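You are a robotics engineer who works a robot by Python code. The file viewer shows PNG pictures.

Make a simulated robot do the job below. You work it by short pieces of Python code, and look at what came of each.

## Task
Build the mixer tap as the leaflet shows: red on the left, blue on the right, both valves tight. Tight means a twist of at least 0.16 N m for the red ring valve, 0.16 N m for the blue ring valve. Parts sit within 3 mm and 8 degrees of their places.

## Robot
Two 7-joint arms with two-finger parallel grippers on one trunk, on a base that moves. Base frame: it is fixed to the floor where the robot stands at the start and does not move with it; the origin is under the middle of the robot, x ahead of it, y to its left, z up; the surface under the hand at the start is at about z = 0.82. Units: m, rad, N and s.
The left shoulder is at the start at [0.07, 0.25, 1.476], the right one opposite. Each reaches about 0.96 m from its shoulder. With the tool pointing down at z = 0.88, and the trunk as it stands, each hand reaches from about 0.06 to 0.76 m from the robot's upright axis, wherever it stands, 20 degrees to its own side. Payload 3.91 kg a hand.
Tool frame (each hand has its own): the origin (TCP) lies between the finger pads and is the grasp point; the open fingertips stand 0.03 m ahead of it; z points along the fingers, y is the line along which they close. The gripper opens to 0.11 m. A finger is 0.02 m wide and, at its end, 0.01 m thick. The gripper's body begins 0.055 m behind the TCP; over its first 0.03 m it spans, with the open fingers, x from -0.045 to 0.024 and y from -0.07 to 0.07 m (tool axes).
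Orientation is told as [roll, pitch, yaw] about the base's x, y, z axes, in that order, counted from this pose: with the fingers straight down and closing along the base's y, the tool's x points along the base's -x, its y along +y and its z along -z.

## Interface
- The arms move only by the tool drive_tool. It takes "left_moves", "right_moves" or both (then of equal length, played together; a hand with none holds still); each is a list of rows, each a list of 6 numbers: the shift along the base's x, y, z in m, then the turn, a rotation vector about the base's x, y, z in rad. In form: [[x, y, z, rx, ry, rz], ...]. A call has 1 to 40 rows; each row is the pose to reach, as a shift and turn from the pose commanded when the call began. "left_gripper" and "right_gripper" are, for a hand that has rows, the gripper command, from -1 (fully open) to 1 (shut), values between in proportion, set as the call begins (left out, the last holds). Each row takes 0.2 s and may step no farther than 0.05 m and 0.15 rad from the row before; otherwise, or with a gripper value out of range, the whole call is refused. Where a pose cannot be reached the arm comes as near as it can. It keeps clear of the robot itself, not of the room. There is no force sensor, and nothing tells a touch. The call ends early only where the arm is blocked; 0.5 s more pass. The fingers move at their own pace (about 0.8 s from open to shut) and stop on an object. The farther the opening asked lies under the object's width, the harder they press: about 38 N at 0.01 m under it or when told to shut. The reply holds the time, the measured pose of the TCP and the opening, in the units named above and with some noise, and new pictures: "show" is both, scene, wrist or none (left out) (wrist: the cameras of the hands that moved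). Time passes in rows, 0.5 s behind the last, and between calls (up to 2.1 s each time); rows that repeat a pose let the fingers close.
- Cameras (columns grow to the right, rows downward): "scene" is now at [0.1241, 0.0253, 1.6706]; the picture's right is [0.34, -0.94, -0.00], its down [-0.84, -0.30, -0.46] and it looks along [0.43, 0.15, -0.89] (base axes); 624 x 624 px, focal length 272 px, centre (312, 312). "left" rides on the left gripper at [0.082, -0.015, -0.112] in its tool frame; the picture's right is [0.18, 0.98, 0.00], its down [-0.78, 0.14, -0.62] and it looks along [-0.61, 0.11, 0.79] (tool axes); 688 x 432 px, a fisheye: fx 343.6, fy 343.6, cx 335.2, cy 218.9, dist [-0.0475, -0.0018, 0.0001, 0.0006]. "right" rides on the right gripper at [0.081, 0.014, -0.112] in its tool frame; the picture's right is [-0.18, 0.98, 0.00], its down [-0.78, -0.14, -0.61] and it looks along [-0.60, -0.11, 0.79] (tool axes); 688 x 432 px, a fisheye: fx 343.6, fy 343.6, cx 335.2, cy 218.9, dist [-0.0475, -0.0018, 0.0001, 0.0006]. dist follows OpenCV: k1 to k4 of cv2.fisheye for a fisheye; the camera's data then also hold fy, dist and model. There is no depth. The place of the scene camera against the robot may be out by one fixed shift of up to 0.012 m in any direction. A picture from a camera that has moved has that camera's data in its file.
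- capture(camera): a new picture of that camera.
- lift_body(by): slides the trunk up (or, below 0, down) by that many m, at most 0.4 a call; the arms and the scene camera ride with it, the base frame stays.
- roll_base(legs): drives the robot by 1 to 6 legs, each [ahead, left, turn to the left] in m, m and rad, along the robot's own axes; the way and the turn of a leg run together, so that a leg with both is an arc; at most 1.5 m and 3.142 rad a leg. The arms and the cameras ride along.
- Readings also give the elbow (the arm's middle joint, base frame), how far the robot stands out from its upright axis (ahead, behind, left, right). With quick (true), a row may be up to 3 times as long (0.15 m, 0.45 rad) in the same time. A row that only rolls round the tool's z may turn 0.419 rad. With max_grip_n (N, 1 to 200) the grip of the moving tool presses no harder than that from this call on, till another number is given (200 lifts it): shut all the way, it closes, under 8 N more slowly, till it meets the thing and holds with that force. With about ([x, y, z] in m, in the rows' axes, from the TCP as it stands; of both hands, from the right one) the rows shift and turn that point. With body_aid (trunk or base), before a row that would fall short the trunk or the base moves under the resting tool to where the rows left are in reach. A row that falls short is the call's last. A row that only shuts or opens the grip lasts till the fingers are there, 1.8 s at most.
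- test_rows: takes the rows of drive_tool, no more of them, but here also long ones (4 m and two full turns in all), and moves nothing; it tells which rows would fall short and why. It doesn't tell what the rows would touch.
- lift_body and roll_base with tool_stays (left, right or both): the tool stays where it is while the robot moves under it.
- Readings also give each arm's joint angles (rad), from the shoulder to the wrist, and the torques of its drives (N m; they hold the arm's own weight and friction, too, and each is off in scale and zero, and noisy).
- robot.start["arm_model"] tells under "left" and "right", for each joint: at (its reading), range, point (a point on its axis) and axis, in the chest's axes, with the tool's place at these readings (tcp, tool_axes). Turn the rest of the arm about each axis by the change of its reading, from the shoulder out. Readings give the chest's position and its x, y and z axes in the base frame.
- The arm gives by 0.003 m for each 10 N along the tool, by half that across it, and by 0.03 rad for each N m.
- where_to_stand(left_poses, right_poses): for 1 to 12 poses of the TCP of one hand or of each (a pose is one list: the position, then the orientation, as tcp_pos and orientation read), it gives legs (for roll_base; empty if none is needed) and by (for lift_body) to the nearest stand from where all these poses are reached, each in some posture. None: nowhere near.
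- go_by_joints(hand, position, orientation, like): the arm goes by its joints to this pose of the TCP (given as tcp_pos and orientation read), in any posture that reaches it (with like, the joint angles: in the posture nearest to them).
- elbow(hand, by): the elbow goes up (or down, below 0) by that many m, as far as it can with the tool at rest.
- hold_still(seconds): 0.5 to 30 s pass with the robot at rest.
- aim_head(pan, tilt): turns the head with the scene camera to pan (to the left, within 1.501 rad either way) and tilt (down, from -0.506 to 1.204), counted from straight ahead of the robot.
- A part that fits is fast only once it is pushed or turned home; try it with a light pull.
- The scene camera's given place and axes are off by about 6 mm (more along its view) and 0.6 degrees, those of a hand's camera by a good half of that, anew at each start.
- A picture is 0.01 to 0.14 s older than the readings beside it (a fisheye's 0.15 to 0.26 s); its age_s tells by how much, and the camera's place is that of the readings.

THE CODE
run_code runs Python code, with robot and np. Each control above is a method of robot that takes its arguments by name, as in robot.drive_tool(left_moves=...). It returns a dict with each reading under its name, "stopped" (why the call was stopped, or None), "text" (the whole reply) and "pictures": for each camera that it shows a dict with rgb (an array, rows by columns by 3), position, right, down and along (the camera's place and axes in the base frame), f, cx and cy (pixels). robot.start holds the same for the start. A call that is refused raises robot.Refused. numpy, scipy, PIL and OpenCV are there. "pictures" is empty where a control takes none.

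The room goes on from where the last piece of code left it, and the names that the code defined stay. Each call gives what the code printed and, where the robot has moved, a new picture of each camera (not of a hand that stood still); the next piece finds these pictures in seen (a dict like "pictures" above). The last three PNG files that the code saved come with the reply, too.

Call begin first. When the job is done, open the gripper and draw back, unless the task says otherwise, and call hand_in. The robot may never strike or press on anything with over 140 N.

Request:
begin()

```text
The code runs in /workdir/runs/start0.
clock: 0.0
left_tcp_pos: [0.5744, 0.3198, 1.1263]
left_orientation: [0.001, 0.001, 0.001]
left_gripper_width: 0.1102
left_joint angles: [0.853, 0.887, -1.002, 1.742, 1.143, -1.618, 0.717]
left_joint torques: [21.57, 8.1, 7.68, 4.76, 0.01, 0.18, 0.13]
left_elbow: [0.2781, 0.5486, 1.3104]
right_tcp_pos: [0.6391, -0.1796, 1.0789]
right_orientation: [-0.002, 0.001, -0.001]
right_gripper_width: 0.1096
right_joint angles: [0.778, 0.421, -0.833, 1.449, 0.81, -1.745, 0.681]
right_joint torques: [19.5, 5.03, 6.86, 5.9, 0.36, 0.07, -0.21]
right_elbow: [0.3405, -0.3978, 1.2201]
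trunk travel left (down, up): [-0.911, 0.029]
robot x, y, heading: [-0.0003, -0.001, 0.005]
stands out: [0.694, 0.29, 0.636, 0.487]
chest position: [0.0052, 0.0009, 1.4751]
chest axes: [[1.0, 0.0, -0.0039], [0.0, 1.0, -0.0007], [0.0039, 0.0007, 1.0]]
head pan, tilt: [0.346, 1.094]
at 0 s; pictures: scene, right, left
```

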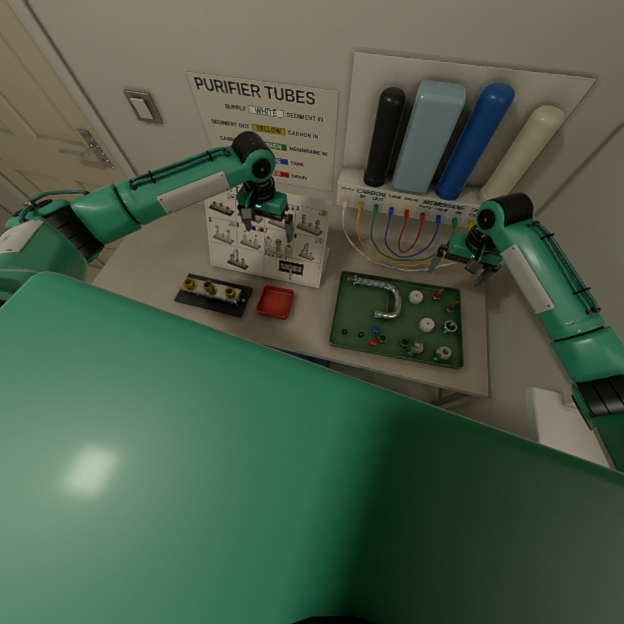

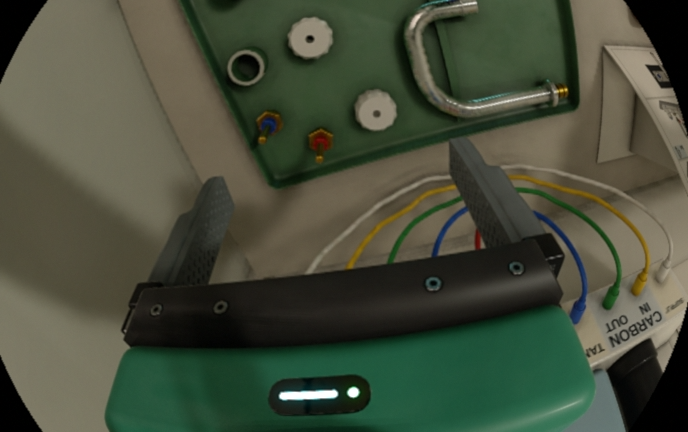

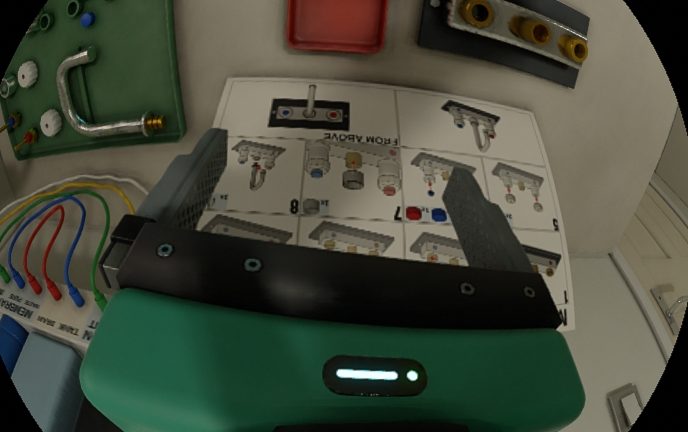

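```python
import numpy as np, cv2, json
from PIL import Image
s=robot.start
for k,v in s.items():
    if k not in('pictures',): print(k, v if k!='text' else '')
for k,p in s['pictures'].items():
    print(k,{a:b for a,b in p.items() if a!='rgb'})
im=s['pictures']['scene']['rgb']
Image.fromarray(im[180:400,160:490]).resize((1320,880),Image.LANCZOS).save('a.png')
import os; print(os.getcwd(), os.listdir('.'))
```

```text
stopped None
text 
clock 0.0
left_tcp_pos [0.5744, 0.3198, 1.1263]
left_orientation [0.001, 0.001, 0.001]
left_gripper_width 0.1102
left_joint angles [0.853, 0.887, -1.002, 1.742, 1.143, -1.618, 0.717]
left_joint torques [21.57, 8.1, 7.68, 4.76, 0.01, 0.18, 0.13]
left_elbow [0.2781, 0.5486, 1.3104]
right_tcp_pos [0.6391, -0.1796, 1.0789]
right_orientation [-0.002, 0.001, -0.001]
right_gripper_width 0.1096
right_joint angles [0.778, 0.421, -0.833, 1.449, 0.81, -1.745, 0.681]
right_joint torques [19.5, 5.03, 6.86, 5.9, 0.36, 0.07, -0.21]
right_elbow [0.3405, -0.3978, 1.2201]
trunk travel left (down, up) [-0.911, 0.029]
robot x, y, heading [-0.0003, -0.001, 0.005]
stands out [0.694, 0.29, 0.636, 0.487]
chest position [0.0052, 0.0009, 1.4751]
chest axes [[1.0, 0.0, -0.0039], [0.0, 1.0, -0.0007], [0.0039, 0.0007, 1.0]]
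head pan, tilt [0.346, 1.094]
arm_model {'left': {'at': [0.85434, 0.88645, -1.00147, 1.74184, 1.14267, -1.61757, 0.71733], 'range': [[-1.15192, 2.96706], [-0.40143, 2.56563], [-2.56563, 2.56563], [0.03491, 2.51327], [-2.86234, 2.86234], [-2.00713, 2.00713], [-3.00197, 3.00197]], 'point': [[0.0642, 0.1734, 0.0007], [0.0642, 0.249, 0.0008], [0.1216, 0.342, -0.0488], [0.2725, 0.5484, -0.1647], [0.3739, 0.4841, -0.1668], [0.5632, 0.3189, -0.1539], [0.5636, 0.319, -0.2089]], 'axis': [[0.0, -1.0, -0.0007], [0.6537, -0.0005, 0.7567], [-0.4784, -0.7751, 0.4128], [-0.2345, -0.3402, -0.9106], [-0.7525, 0.6566, -0.0515], [-0.6572, -0.7537, -0.005], [-0.0069, -0.0007, 1.0]], 'slides': [False, False, False, False, False, False, False], 'tcp': [0.5645, 0.3191, -0.3439], 'tool_axes': [[-1.0, -0.0001, -0.0069], [-0.0001, 1.0, 0.0007], [0.0069, 0.0007, -1.0]]}, 'right': {'at': [0.77807, 0.42115, -0.83182, 1.4481, 0.81071, -1.74568, 0.68015], 'range': [[-1.15192, 2.96706], [-0.40143, 2.56563], [-2.56563, 2.56563], [0.03491, 2.51327], [-2.86234, 2.86234], [-2.00713, 2.00713], [-3.00197, 3.00197]], 'point': [[0.0642, -0.1754, 0.0005], [0.0642, -0.251, 0.0004], [0.1413, -0.3, -0.0773], [0.3352, -0.4008, -0.2535], [0.4368, -0.3373, -0.2457], [0.6291, -0.1814, -0.2005], [0.6295, -0.1814, -0.2555]], 'axis': [[0.0, -1.0, -0.0007], [-0.7095, 0.0005, -0.7047], [0.6431, -0.4084, -0.6478], [0.3304, -0.6152, 0.7158], [0.7643, 0.6194, 0.1795], [0.629, -0.7774, 0.0042], [0.0071, 0.0003, -1.0]], 'slides': [False, False, False, False, False, False, False], 'tcp': [0.6305, -0.1814, -0.3905], 'tool_axes': [[-1.0, -0.0002, -0.0071], [-0.0002, 1.0, 0.0003], [0.0071, 0.0003, -1.0]]}}
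scene {'position': array([0.1241, 0.0253, 1.6706]), 'right': array([ 3.381e-01, -9.411e-01, -7.000e-04]), 'down': array([-0.8379, -0.3007, -0.4555]), 'along': array([ 0.4285,  0.1546, -0.8902]), 'f': 272.2, 'cx': 312.0, 'cy': 312.0, 'age_s': 0.12}
right {'position': array([ 0.5575, -0.1664,  1.1919]), 'right': array([ 0.1795,  0.9837, -0.0012]), 'down': array([ 0.7753, -0.1407,  0.6157]), 'along': array([ 0.6055, -0.1114, -0.788 ]), 'f': 343.6, 'cx': 335.2, 'cy': 218.9, 'fy': 343.6, 'dist': array([-0.0475, -0.0018,  0.0001,  0.0006]), 'model': 'fisheye', 'age_s': 0.239}
left {'position': array([0.492 , 0.3063, 1.2373]), 'right': array([-1.770e-01,  9.842e-01, -2.000e-04]), 'down': array([0.776 , 0.1397, 0.6151]), 'along': array([ 0.6054,  0.1086, -0.7885]), 'f': 343.6, 'cx': 335.2, 'cy': 218.9, 'fy': 343.6, 'dist': array([-0.0475, -0.0018,  0.0001,  0.0006]), 'model': 'fisheye', 'age_s': 0.208}
/workdir/runs/start0 ['now.json', '.link', '.new', 'a.png', '.mark', '.shown', 'printed.txt', 'pics']
at 0 s; pictures: a.png
```

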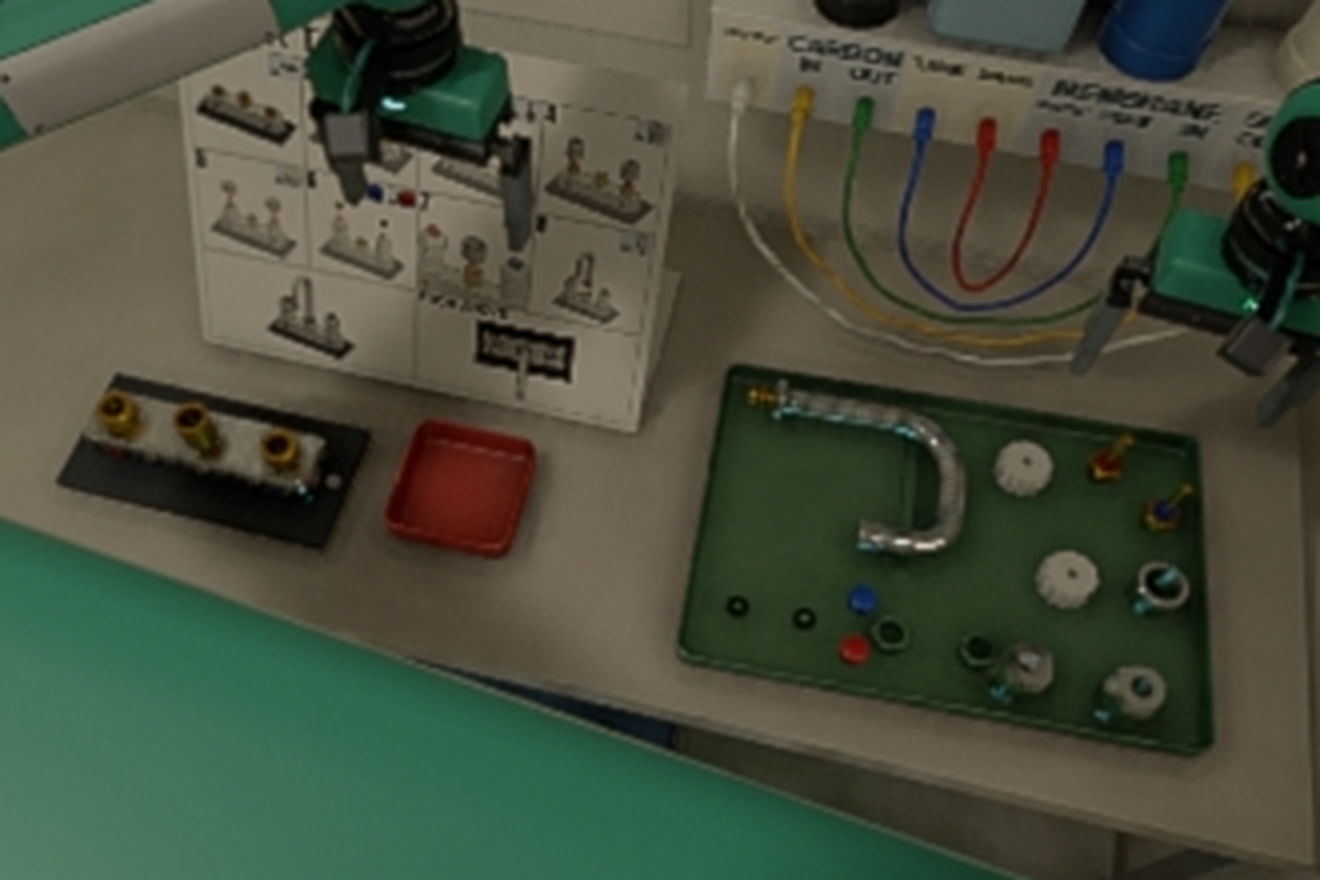

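```python
from scipy.spatial.transform import Rotation as Rot
R0=np.diag([-1.,1,-1])
def ori2R(o): return Rot.from_euler('xyz',o).as_matrix()@R0
def R2ori(R): return Rot.from_matrix(R@R0.T).as_euler('xyz')
def ray(p,u,v):
    if p.get('model')=='fisheye':
        x=(u-p['cx'])/p['f']; y=(v-p['cy'])/p['fy']; td=np.hypot(x,y); k=p['dist']; t=td
        for _ in range(20):
            t=td/(1+k[0]*t**2+k[1]*t**4+k[2]*t**6+k[3]*t**8)
        d=np.array([x/max(td,1e-9)*np.sin(t),y/max(td,1e-9)*np.sin(t),np.cos(t)])
    else:
        d=np.array([(u-p['cx'])/p['f'],(v-p['cy'])/p['f'],1.]); d/=np.linalg.norm(d)
    return d[0]*p['right']+d[1]*p['down']+d[2]*p['along']
def bp(p,u,v,z):
    d=ray(p,u,v); return p['position']+d*(z-p['position'][2])/d[2]
def proj(p,X):
    X=np.asarray(X,float); d=X-p['position']
    x=d@p['right'];y=d@p['down'];z=d@p['along']
    if p.get('model')=='fisheye':
        r=np.hypot(x,y); t=np.arctan2(r,z); k=p['dist']
        td=t*(1+k[0]*t**2+k[1]*t**4+k[2]*t**6+k[3]*t**8)
        r=np.maximum(r,1e-12)
        return np.stack([p['cx']+p['f']*td*x/r,p['cy']+p['fy']*td*y/r],-1)
    return np.stack([p['cx']+p['f']*x/z,p['cy']+p['f']*y/z],-1)
def tri(obs):
    A=np.zeros((3,3));b=np.zeros(3)
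    for p,u,v in obs:
        d=ray(p,u,v);M=np.eye(3)-np.outer(d,d);A+=M;b+=M@p['position']
    X=np.linalg.solve(A,b)
    return X,[np.round(proj(p,X)-[u,v],1) for p,u,v in obs]
np.set_printoptions(precision=4,suppress=True,linewidth=150)
sc=s['pictures']['scene']
for n,(u,v) in dict(leafBL=(205,342),leafBR=(638,432),plateFL=(58,482),plateFR=(325,548),plateBR=(370,428),plateBL=(118,375),dish=(460,490),trayFL=(680,655),trayFR=(1210,755),trayBL=(730,368),trayBR=(1198,438),tabFR=(1312,866),tabF=(680,725)).items():
    print(n,bp(sc,160+u/4,180+v/4,0.82))
print(open('now.json').read()[:600]); print(os.listdir('pics'))
```

```text
leafBL [0.5917 0.6059 0.82  ]
leafBR [0.6361 0.1806 0.82  ]
plateFL [0.4105 0.6532 0.82  ]
plateFR [0.432 0.398 0.82 ]
plateBR [0.5569 0.4143 0.82  ]
plateBL [0.53   0.6643 0.82  ]
dish [0.5248 0.3104 0.82  ]
trayFL [0.4425 0.077  0.82  ]
trayFR [ 0.5045 -0.3445  0.82  ]
trayBL [0.7331 0.1217 0.82  ]
trayBR [ 0.8032 -0.3043  0.82  ]
tabFR [ 0.4431 -0.4257  0.82  ]
tabF [0.3858 0.0585 0.82  ]
{"scene": "pics/001_scene", "right": "pics/001_right", "left": "pics/001_left"}
['001_scene.png', '001_right.png', '000_scene.png', '000_left.json', '001_right.json', '000_left.png', '000_scene.json', '000_right.png', '001_left.png', '001_left.json', '001_scene.json', '000_right.json']
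at 0 s; pictures: none, as the robot has not moved
```

```python
last=dict(robot.start)
def upd(r):
    global last
    for k,v in r.items():
        if k!='pictures': last[k]=v
    return r
def pose(h): return np.array(last[h+'_tcp_pos']),ori2R(last[h+'_orientation'])
cmd={h:pose(h) for h in('left','right')}
def mkrows(dp,rv,step=0.04,astep=0.12,hold=0):
    n=max(1,int(np.ceil(max(np.linalg.norm(dp)/step,np.linalg.norm(rv)/astep))))
    rows=[list(np.r_[dp,rv]*(i+1)/n) for i in range(n)]
    return rows+[rows[-1]]*hold
def st(h):
    print(h,'pos',last[h+'_tcp_pos'],'ori',last[h+'_orientation'],'w',last[h+'_gripper_width'],'cmd',cmd[h][0],R2ori(cmd[h][1]),'t',last['clock'])
def drive(h,rows,grip=None,show=None,**kw):
    a={h+'_moves':[[float(x) for x in r] for r in rows]}
    if grip is not None: a[h+'_gripper']=float(grip)
    if show: a['show']=show
    r=upd(robot.drive_tool(**a,**kw))
    p,R=cmd[h]
    if r['stopped']:
        print('STOPPED',r['stopped']); print(r['text'][:600]); cmd[h]=pose(h)
    else:
        e=np.array(rows[-1],float); Q=Rot.from_rotvec(e[3:]).as_matrix()
        if 'about' in kw:
            ab=np.array(kw['about']); cmd[h]=(p+ab+e[:3]-Q@ab,Q@R)
        else: cmd[h]=(p+e[:3],Q@R)
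    return r
def goto(h,pos=None,ori=None,R=None,grip=None,step=0.04,astep=0.12,hold=0,quiet=False,**kw):
    p0,Rc=cmd[h]
    if pos is None: pos=p0
    if ori is not None: R=ori2R(ori)
    if R is None: R=Rc
    dp=np.array(pos,float)-p0; rv=Rot.from_matrix(R@Rc.T).as_rotvec()
    rows=mkrows(dp,rv,step,astep,hold)
    if len(rows)>40:
        f=38/len(rows)
        r=drive(h,mkrows(dp*f,rv*f,step,astep),grip,**kw)
        if r['stopped']: return r
        return goto(h,pos,R=R,step=step,astep=astep,hold=hold,quiet=quiet,**kw)
    r=drive(h,rows,grip,**kw)
    if not quiet: st(h)
    return r
def rel(h,d,**kw): return goto(h,cmd[h][0]+np.array(d,float),**kw)
def cap(c):
    r=robot.capture(camera=c); upd(r); return r['pictures'][c]
def save(p,name,box=None,k=2,rot=False,gain=1.0):
    im=p['rgb'] if isinstance(p,dict) else p
    if box: im=im[box[1]:box[3],box[0]:box[2]]
    if rot: im=im[::-1,::-1]
    im=np.clip(im.astype(float)*gain,0,255).astype(np.uint8)
    Image.fromarray(np.ascontiguousarray(im)).resize((int(im.shape[1]*k),int(im.shape[0]*k)),Image.BICUBIC).save(name)
r=goto('left',[0.52,0.40,1.12],[0,-0.6,0])
print(r['text'])
robot.hold_still(seconds=0.5)
p=cap('left'); save(p,'a.png',k=2.5,rot=True)
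```

```text
left pos [0.5166, 0.4005, 1.1228] ori [-0.001, -0.606, 0.003] w 0.1102 cmd [0.52 0.4  1.12] [ 0.  -0.6 -0. ] t 2.5
clock: 2.5
left_tcp_pos: [0.5166, 0.4005, 1.1228]
left_orientation: [-0.001, -0.606, 0.003]
left_gripper_width: 0.1102
left_joint angles: [0.476, 1.314, -0.929, 2.107, 0.628, -0.929, 0.99]
left_joint torques: [13.37, 15.06, 7.36, 4.13, -0.29, 0.39, 0.12]
left_elbow: [0.1339, 0.634, 1.3754]
right_tcp_pos: [0.6384, -0.1781, 1.0803]
right_orientation: [-0.002, 0.002, -0.001]
right_gripper_width: 0.1096
right_joint angles: [0.78, 0.419, -0.833, 1.443, 0.81, -1.745, 0.679]
right_joint torques: [19.06, 5.63, 6.59, 5.23, 0.23, 0.18, -0.38]
right_elbow: [0.3406, -0.4003, 1.2216]
left joints allow a turn about the tool's z of: [4.189, -3.491]
trunk travel left (down, up): [-0.911, 0.029]
robot x, y, heading: [-0.0003, -0.001, 0.005]
stands out: [0.694, 0.29, 0.714, 0.485]
chest position: [0.004, 0.0014, 1.4755]
chest axes: [[1.0, 0.0, -0.0032], [-0.0001, 1.0, -0.001], [0.0032, 0.001, 1.0]]
head pan, tilt: [0.346, 1.094]
at 3 s; pictures: scene, left, a.png
```

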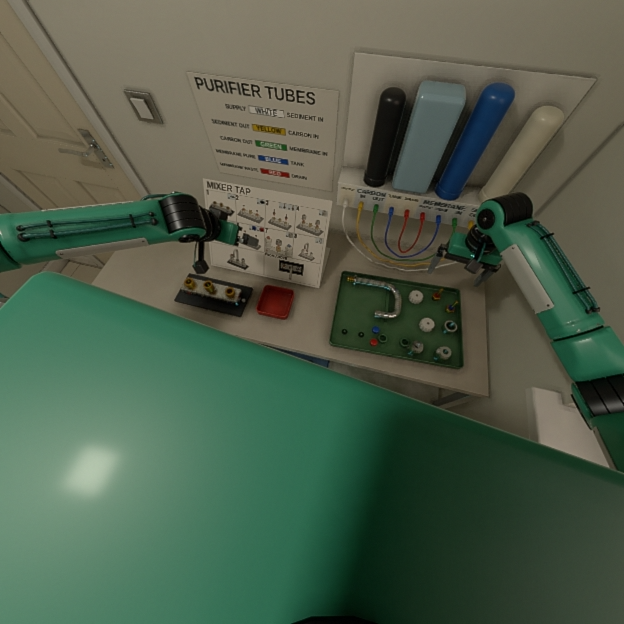

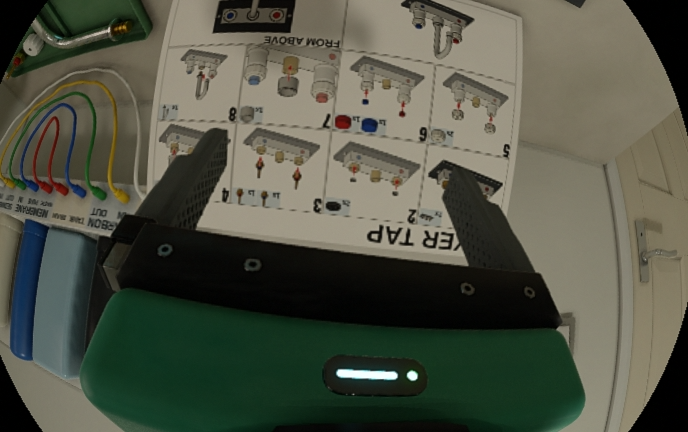

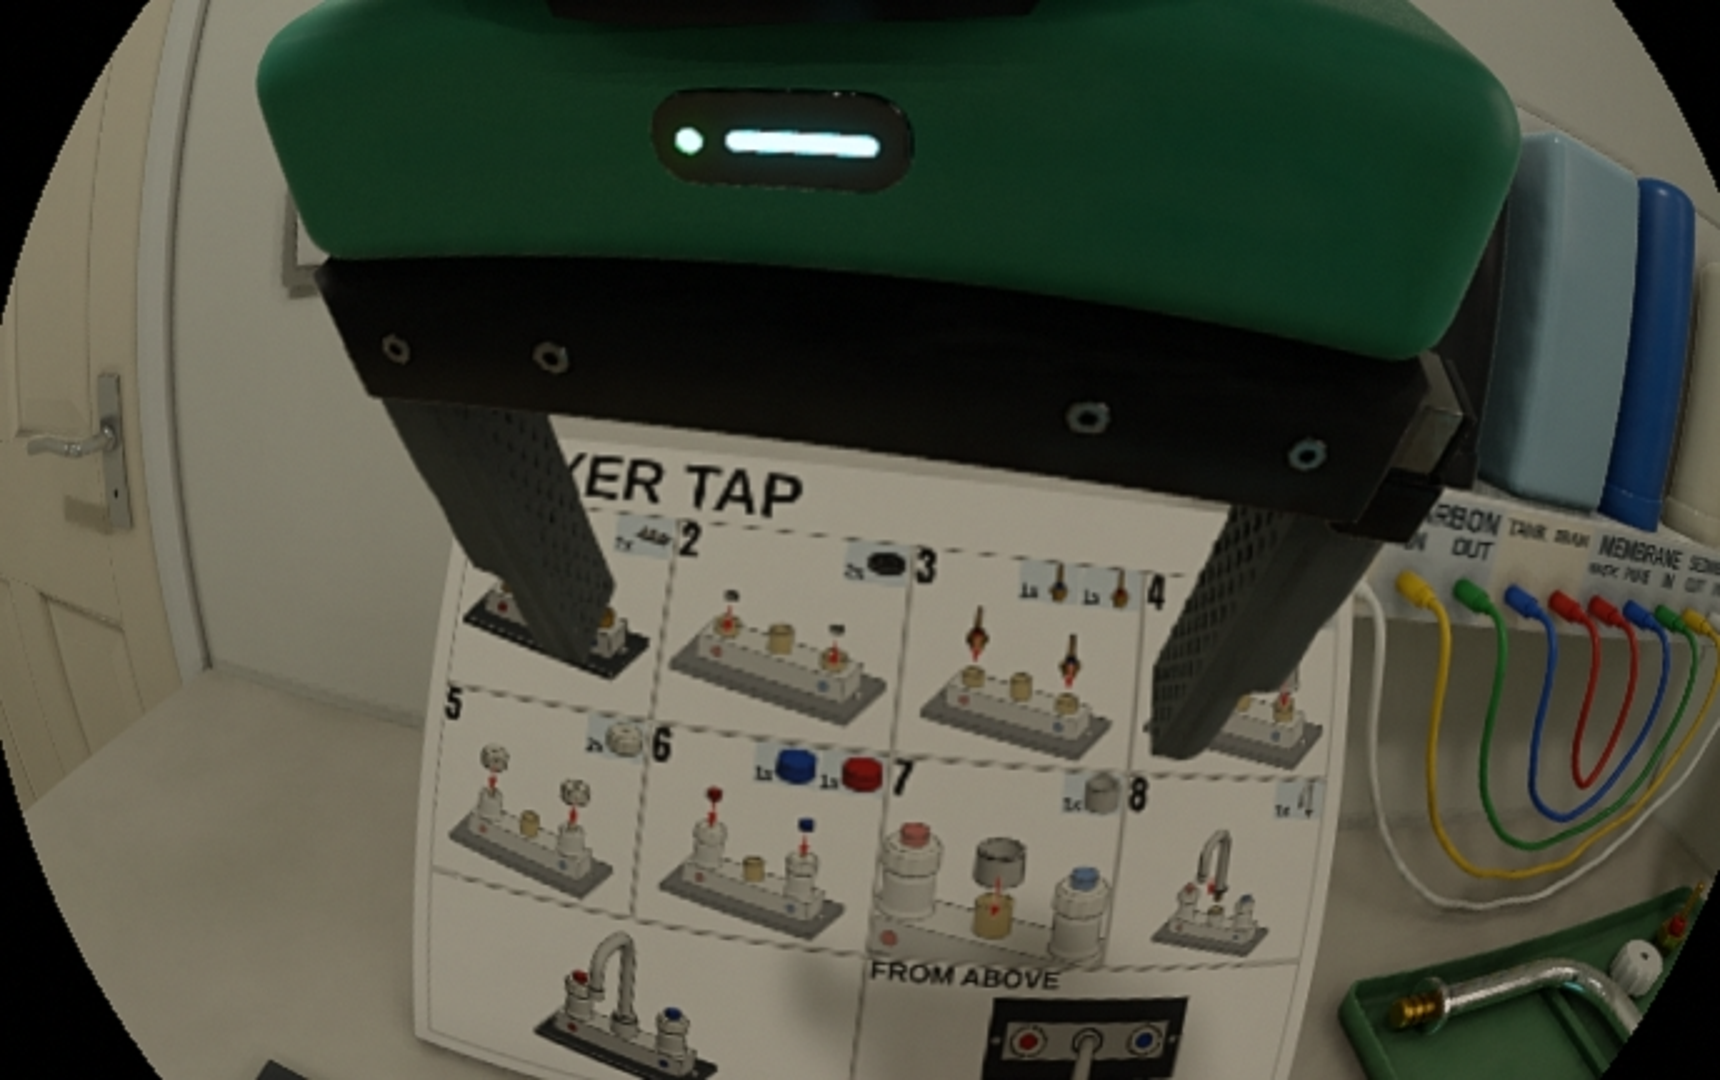

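```python
l0=s['pictures']['left']; l1=p; sc1=seen['scene']
print(tri([(l0,334,115),(l1,277,14.5)]))
print(tri([(l0,413,213),(l1,343.5,122)]))
print(tri([(l0,438,215),(l1,369.5,125.5)]))
print(tri([(l0,228,78),(sc1,319.5,288)]))
print(tri([(l1,521,17),(sc1,211,265.5)]))
save(sc1,'a.png',box=(190,165,350,300),k=7)
```

```text
(array([0.6283, 0.3299, 0.8702]), [array([0.5, 0.5]), array([-0.5, -0.5])])
(array([0.6781, 0.4196, 0.9683]), [array([0.8, 0.7]), array([-0.7, -0.8])])
(array([0.6753, 0.4463, 0.9688]), [array([0.6, 0.6]), array([-0.6, -0.7])])
(array([0.6217, 0.1849, 0.8253]), [array([-5.4,  6.7]), array([-2.2,  2. ])])
(array([0.7109, 0.7651, 0.5809]), [array([-0.5,  4.4]), array([-0.2,  2.1])])
at 3 s; pictures: a.png
```

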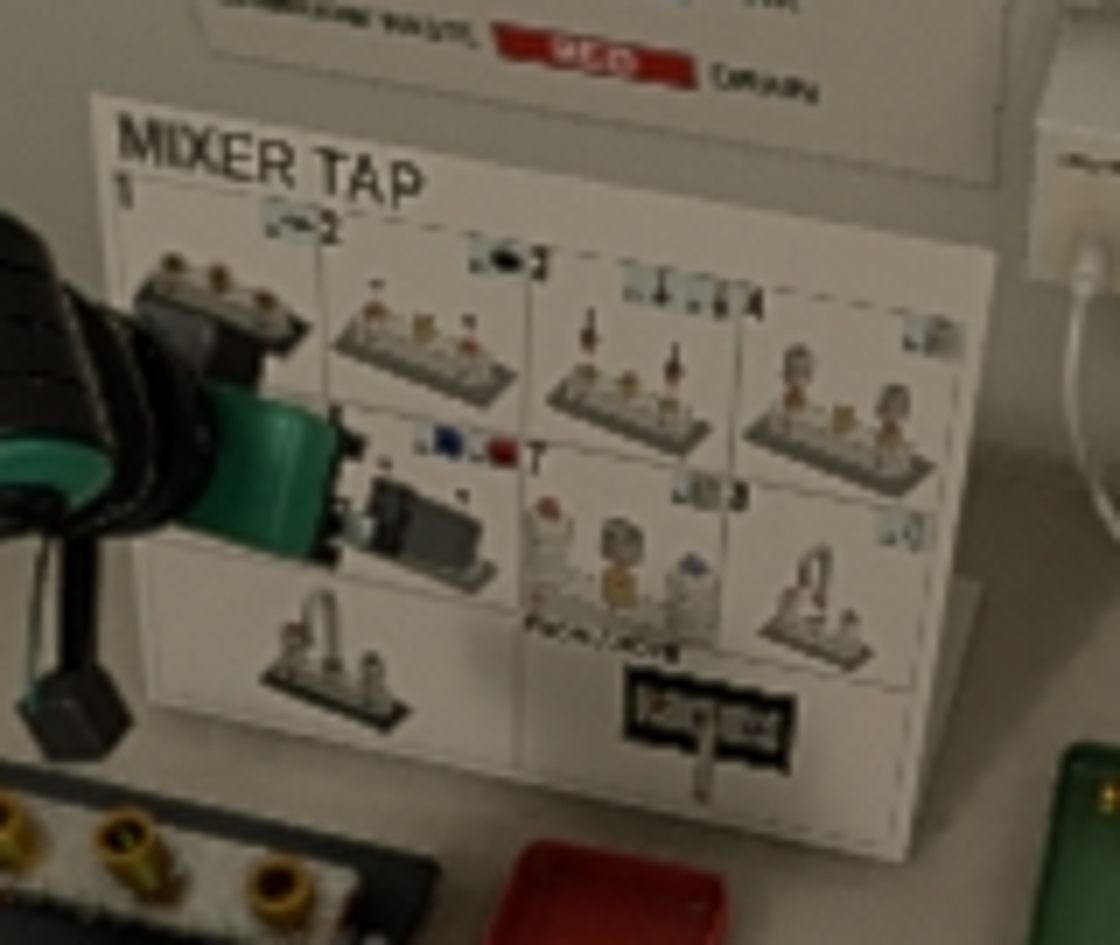

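```python
n=np.array([-0.87,-0.09,0.49])
LP={}
for nm,t in dict(A=(0.688,0.50,1.0),B=(0.712,0.29,1.0)).items():
    goto('left',np.array(t)+0.095*n,[0,-1.0,0.1])
    robot.hold_still(seconds=0.5)
    LP[nm]=cap('left'); save(LP[nm],nm+'.png',box=(100,0,600,270),k=3.4,rot=True,gain=1.3)
```

```text
left pos [0.6045, 0.4923, 1.0487] ori [-0.002, -0.995, 0.095] w 0.1102 cmd [0.6053 0.4914 1.0466] [-0.  -1.   0.1] t 4.2
left pos [0.6267, 0.2818, 1.0465] ori [0.003, -0.994, 0.092] w 0.1102 cmd [0.6293 0.2814 1.0466] [-0.  -1.   0.1] t 6.8
at 7 s; pictures: scene, left, A.png, B.png
```

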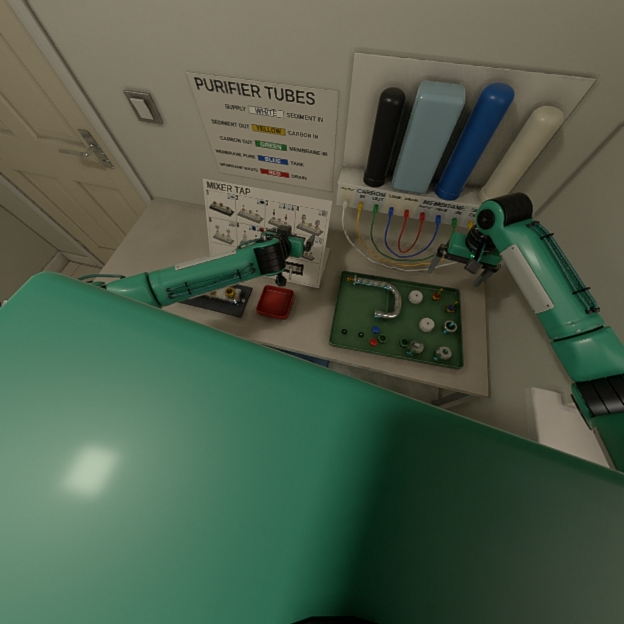

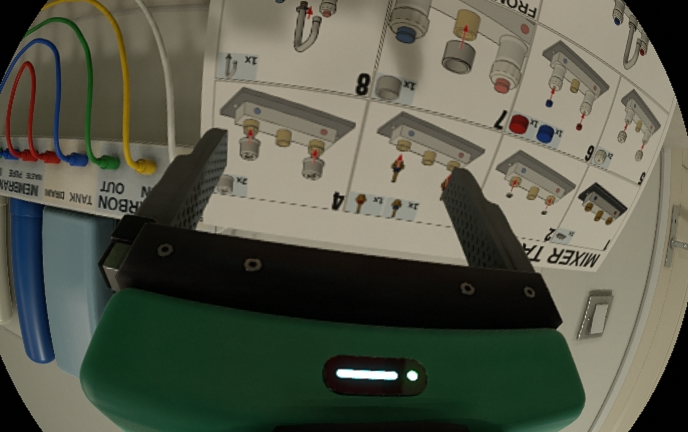

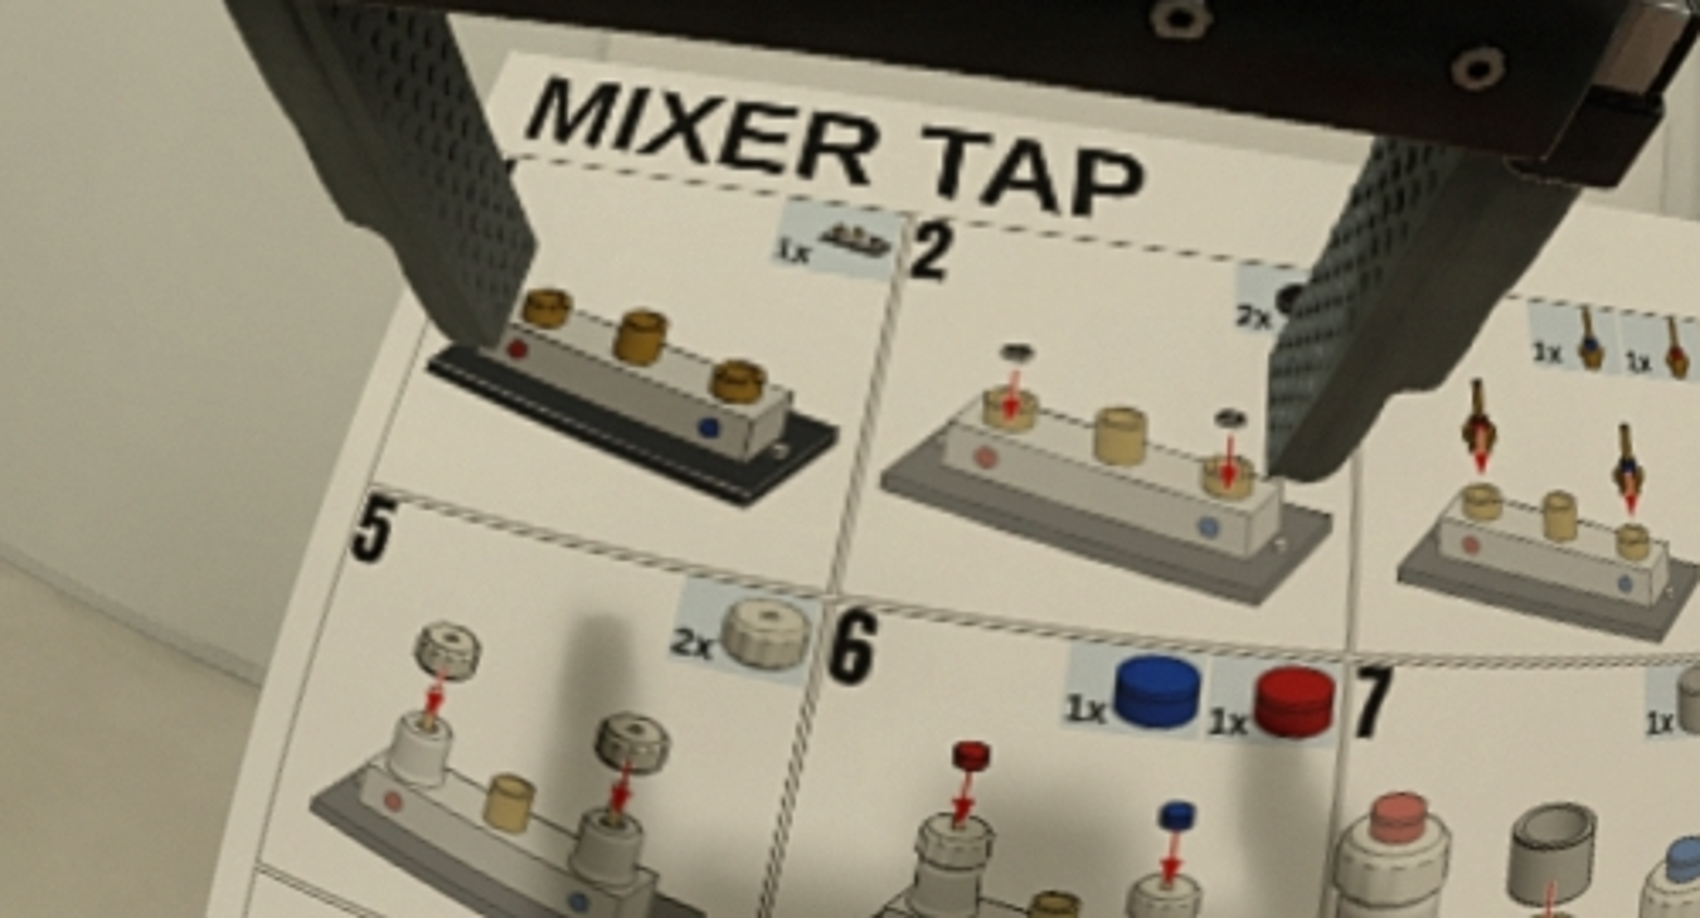

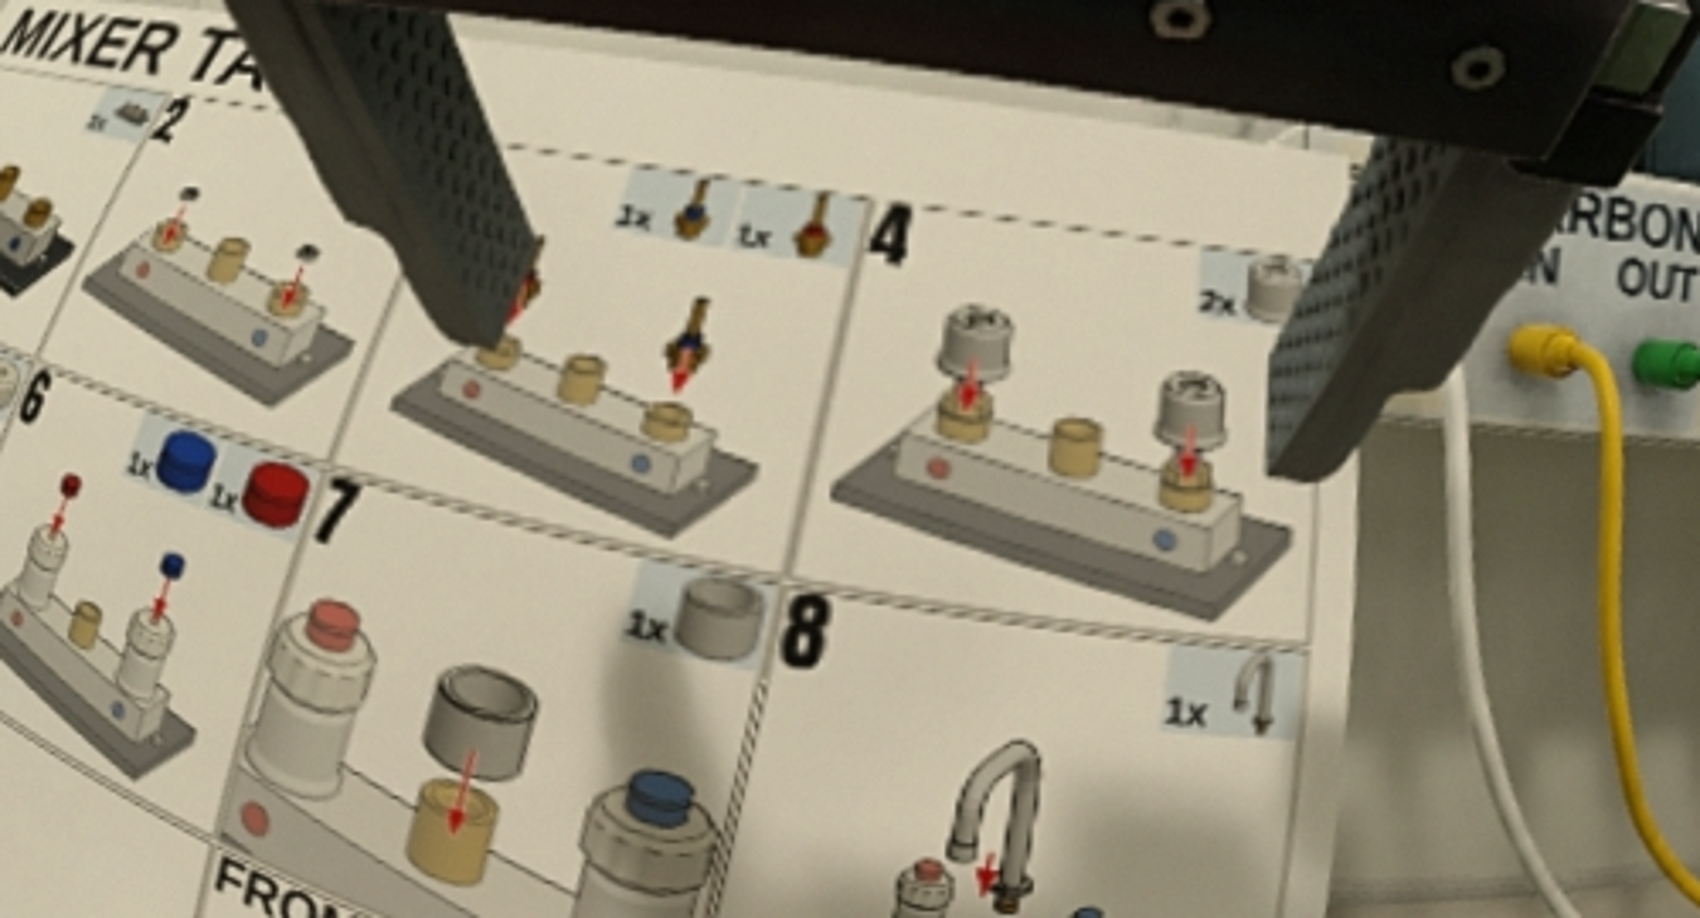

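```python
for nm,t in dict(C=(0.648,0.29,0.89),D=(0.628,0.50,0.89)).items():
    goto('left',np.array(t)+np.array([-0.065,-0.006,0.075]),[0,-0.65,0.1])
    robot.hold_still(seconds=0.5)
    LP[nm]=cap('left'); save(LP[nm],nm+'.png',box=(100,0,600,270),k=3.4,rot=True,gain=1.3)
```

```text
left pos [0.5782, 0.283, 0.9654] ori [-0.003, -0.652, 0.098] w 0.1102 cmd [0.583 0.284 0.965] [-0.   -0.65  0.1 ] t 9.1
left pos [0.5618, 0.4932, 0.9645] ori [-0.003, -0.652, 0.098] w 0.1102 cmd [0.563 0.494 0.965] [ 0.   -0.65  0.1 ] t 12.0
at 13 s; pictures: scene, left, C.png, D.png
```

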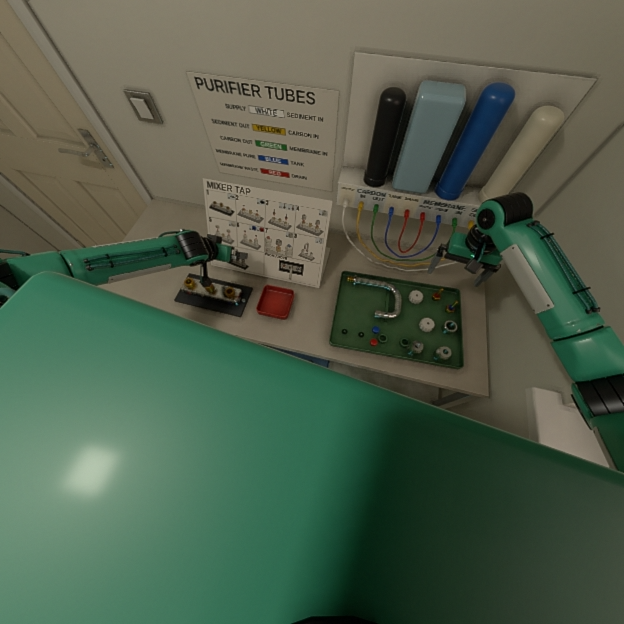

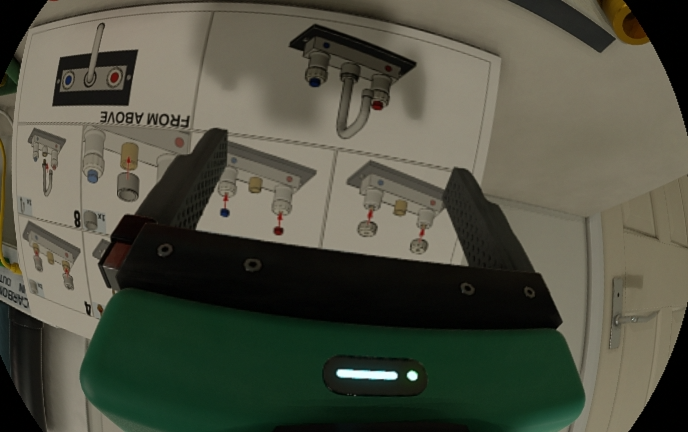

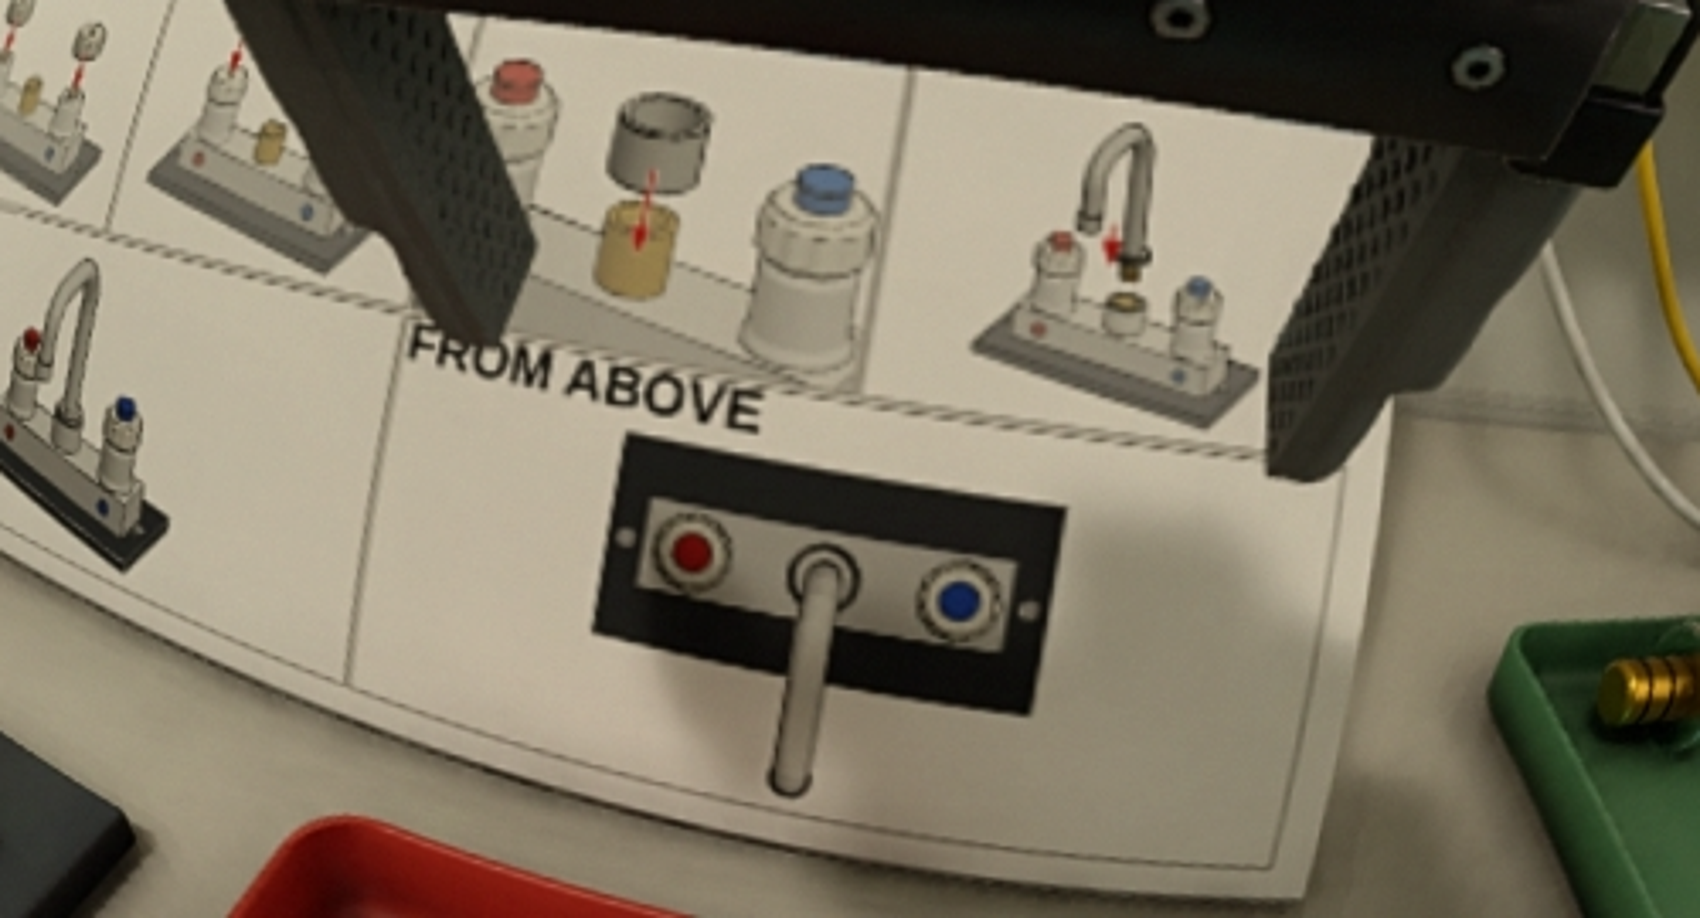

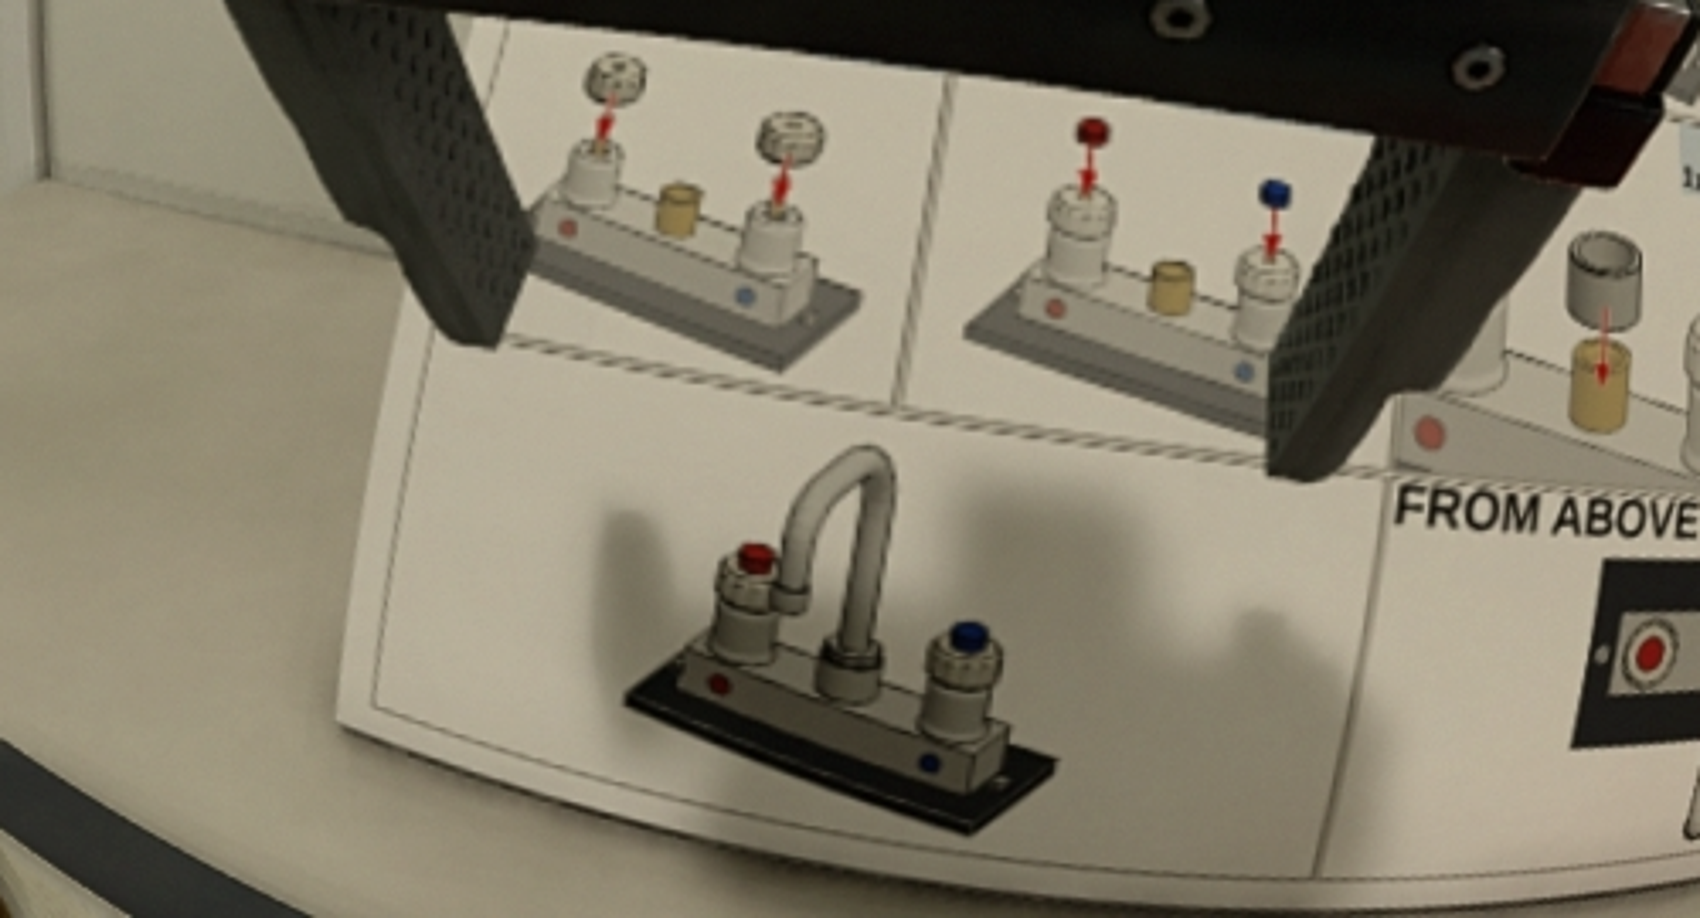

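```python
goto('left',[0.50,0.50,1.03],[0,-0.3,0.1])
goto('left',[0.49,0.53,0.98],[0,0,0.1])
goto('right',[0.55,-0.20,0.98],[0,0,0.12])
robot.hold_still(seconds=0.7)
B1=cap('left'); save(B1,'a.png',box=(100,0,600,270),k=3.4,rot=True,gain=1.3)
T1=cap('right'); save(T1,'b.png',box=(100,0,600,270),k=3.4,rot=True,gain=1.3)
```

```text
left pos [0.4988, 0.4988, 1.0308] ori [-0.001, -0.305, 0.102] w 0.1102 cmd [0.5  0.5  1.03] [ 0.  -0.3  0.1] t 13.6
left pos [0.4862, 0.5288, 0.9819] ori [-0.001, 0.0, 0.103] w 0.1102 cmd [0.49 0.53 0.98] [0.  0.  0.1] t 14.7
right pos [0.5487, -0.2005, 0.9813] ori [0.0, -0.001, 0.119] w 0.1096 cmd [ 0.55 -0.2   0.98] [0.   0.   0.12] t 16.6
at 17 s; pictures: scene, right, left, a.png, b.png
```

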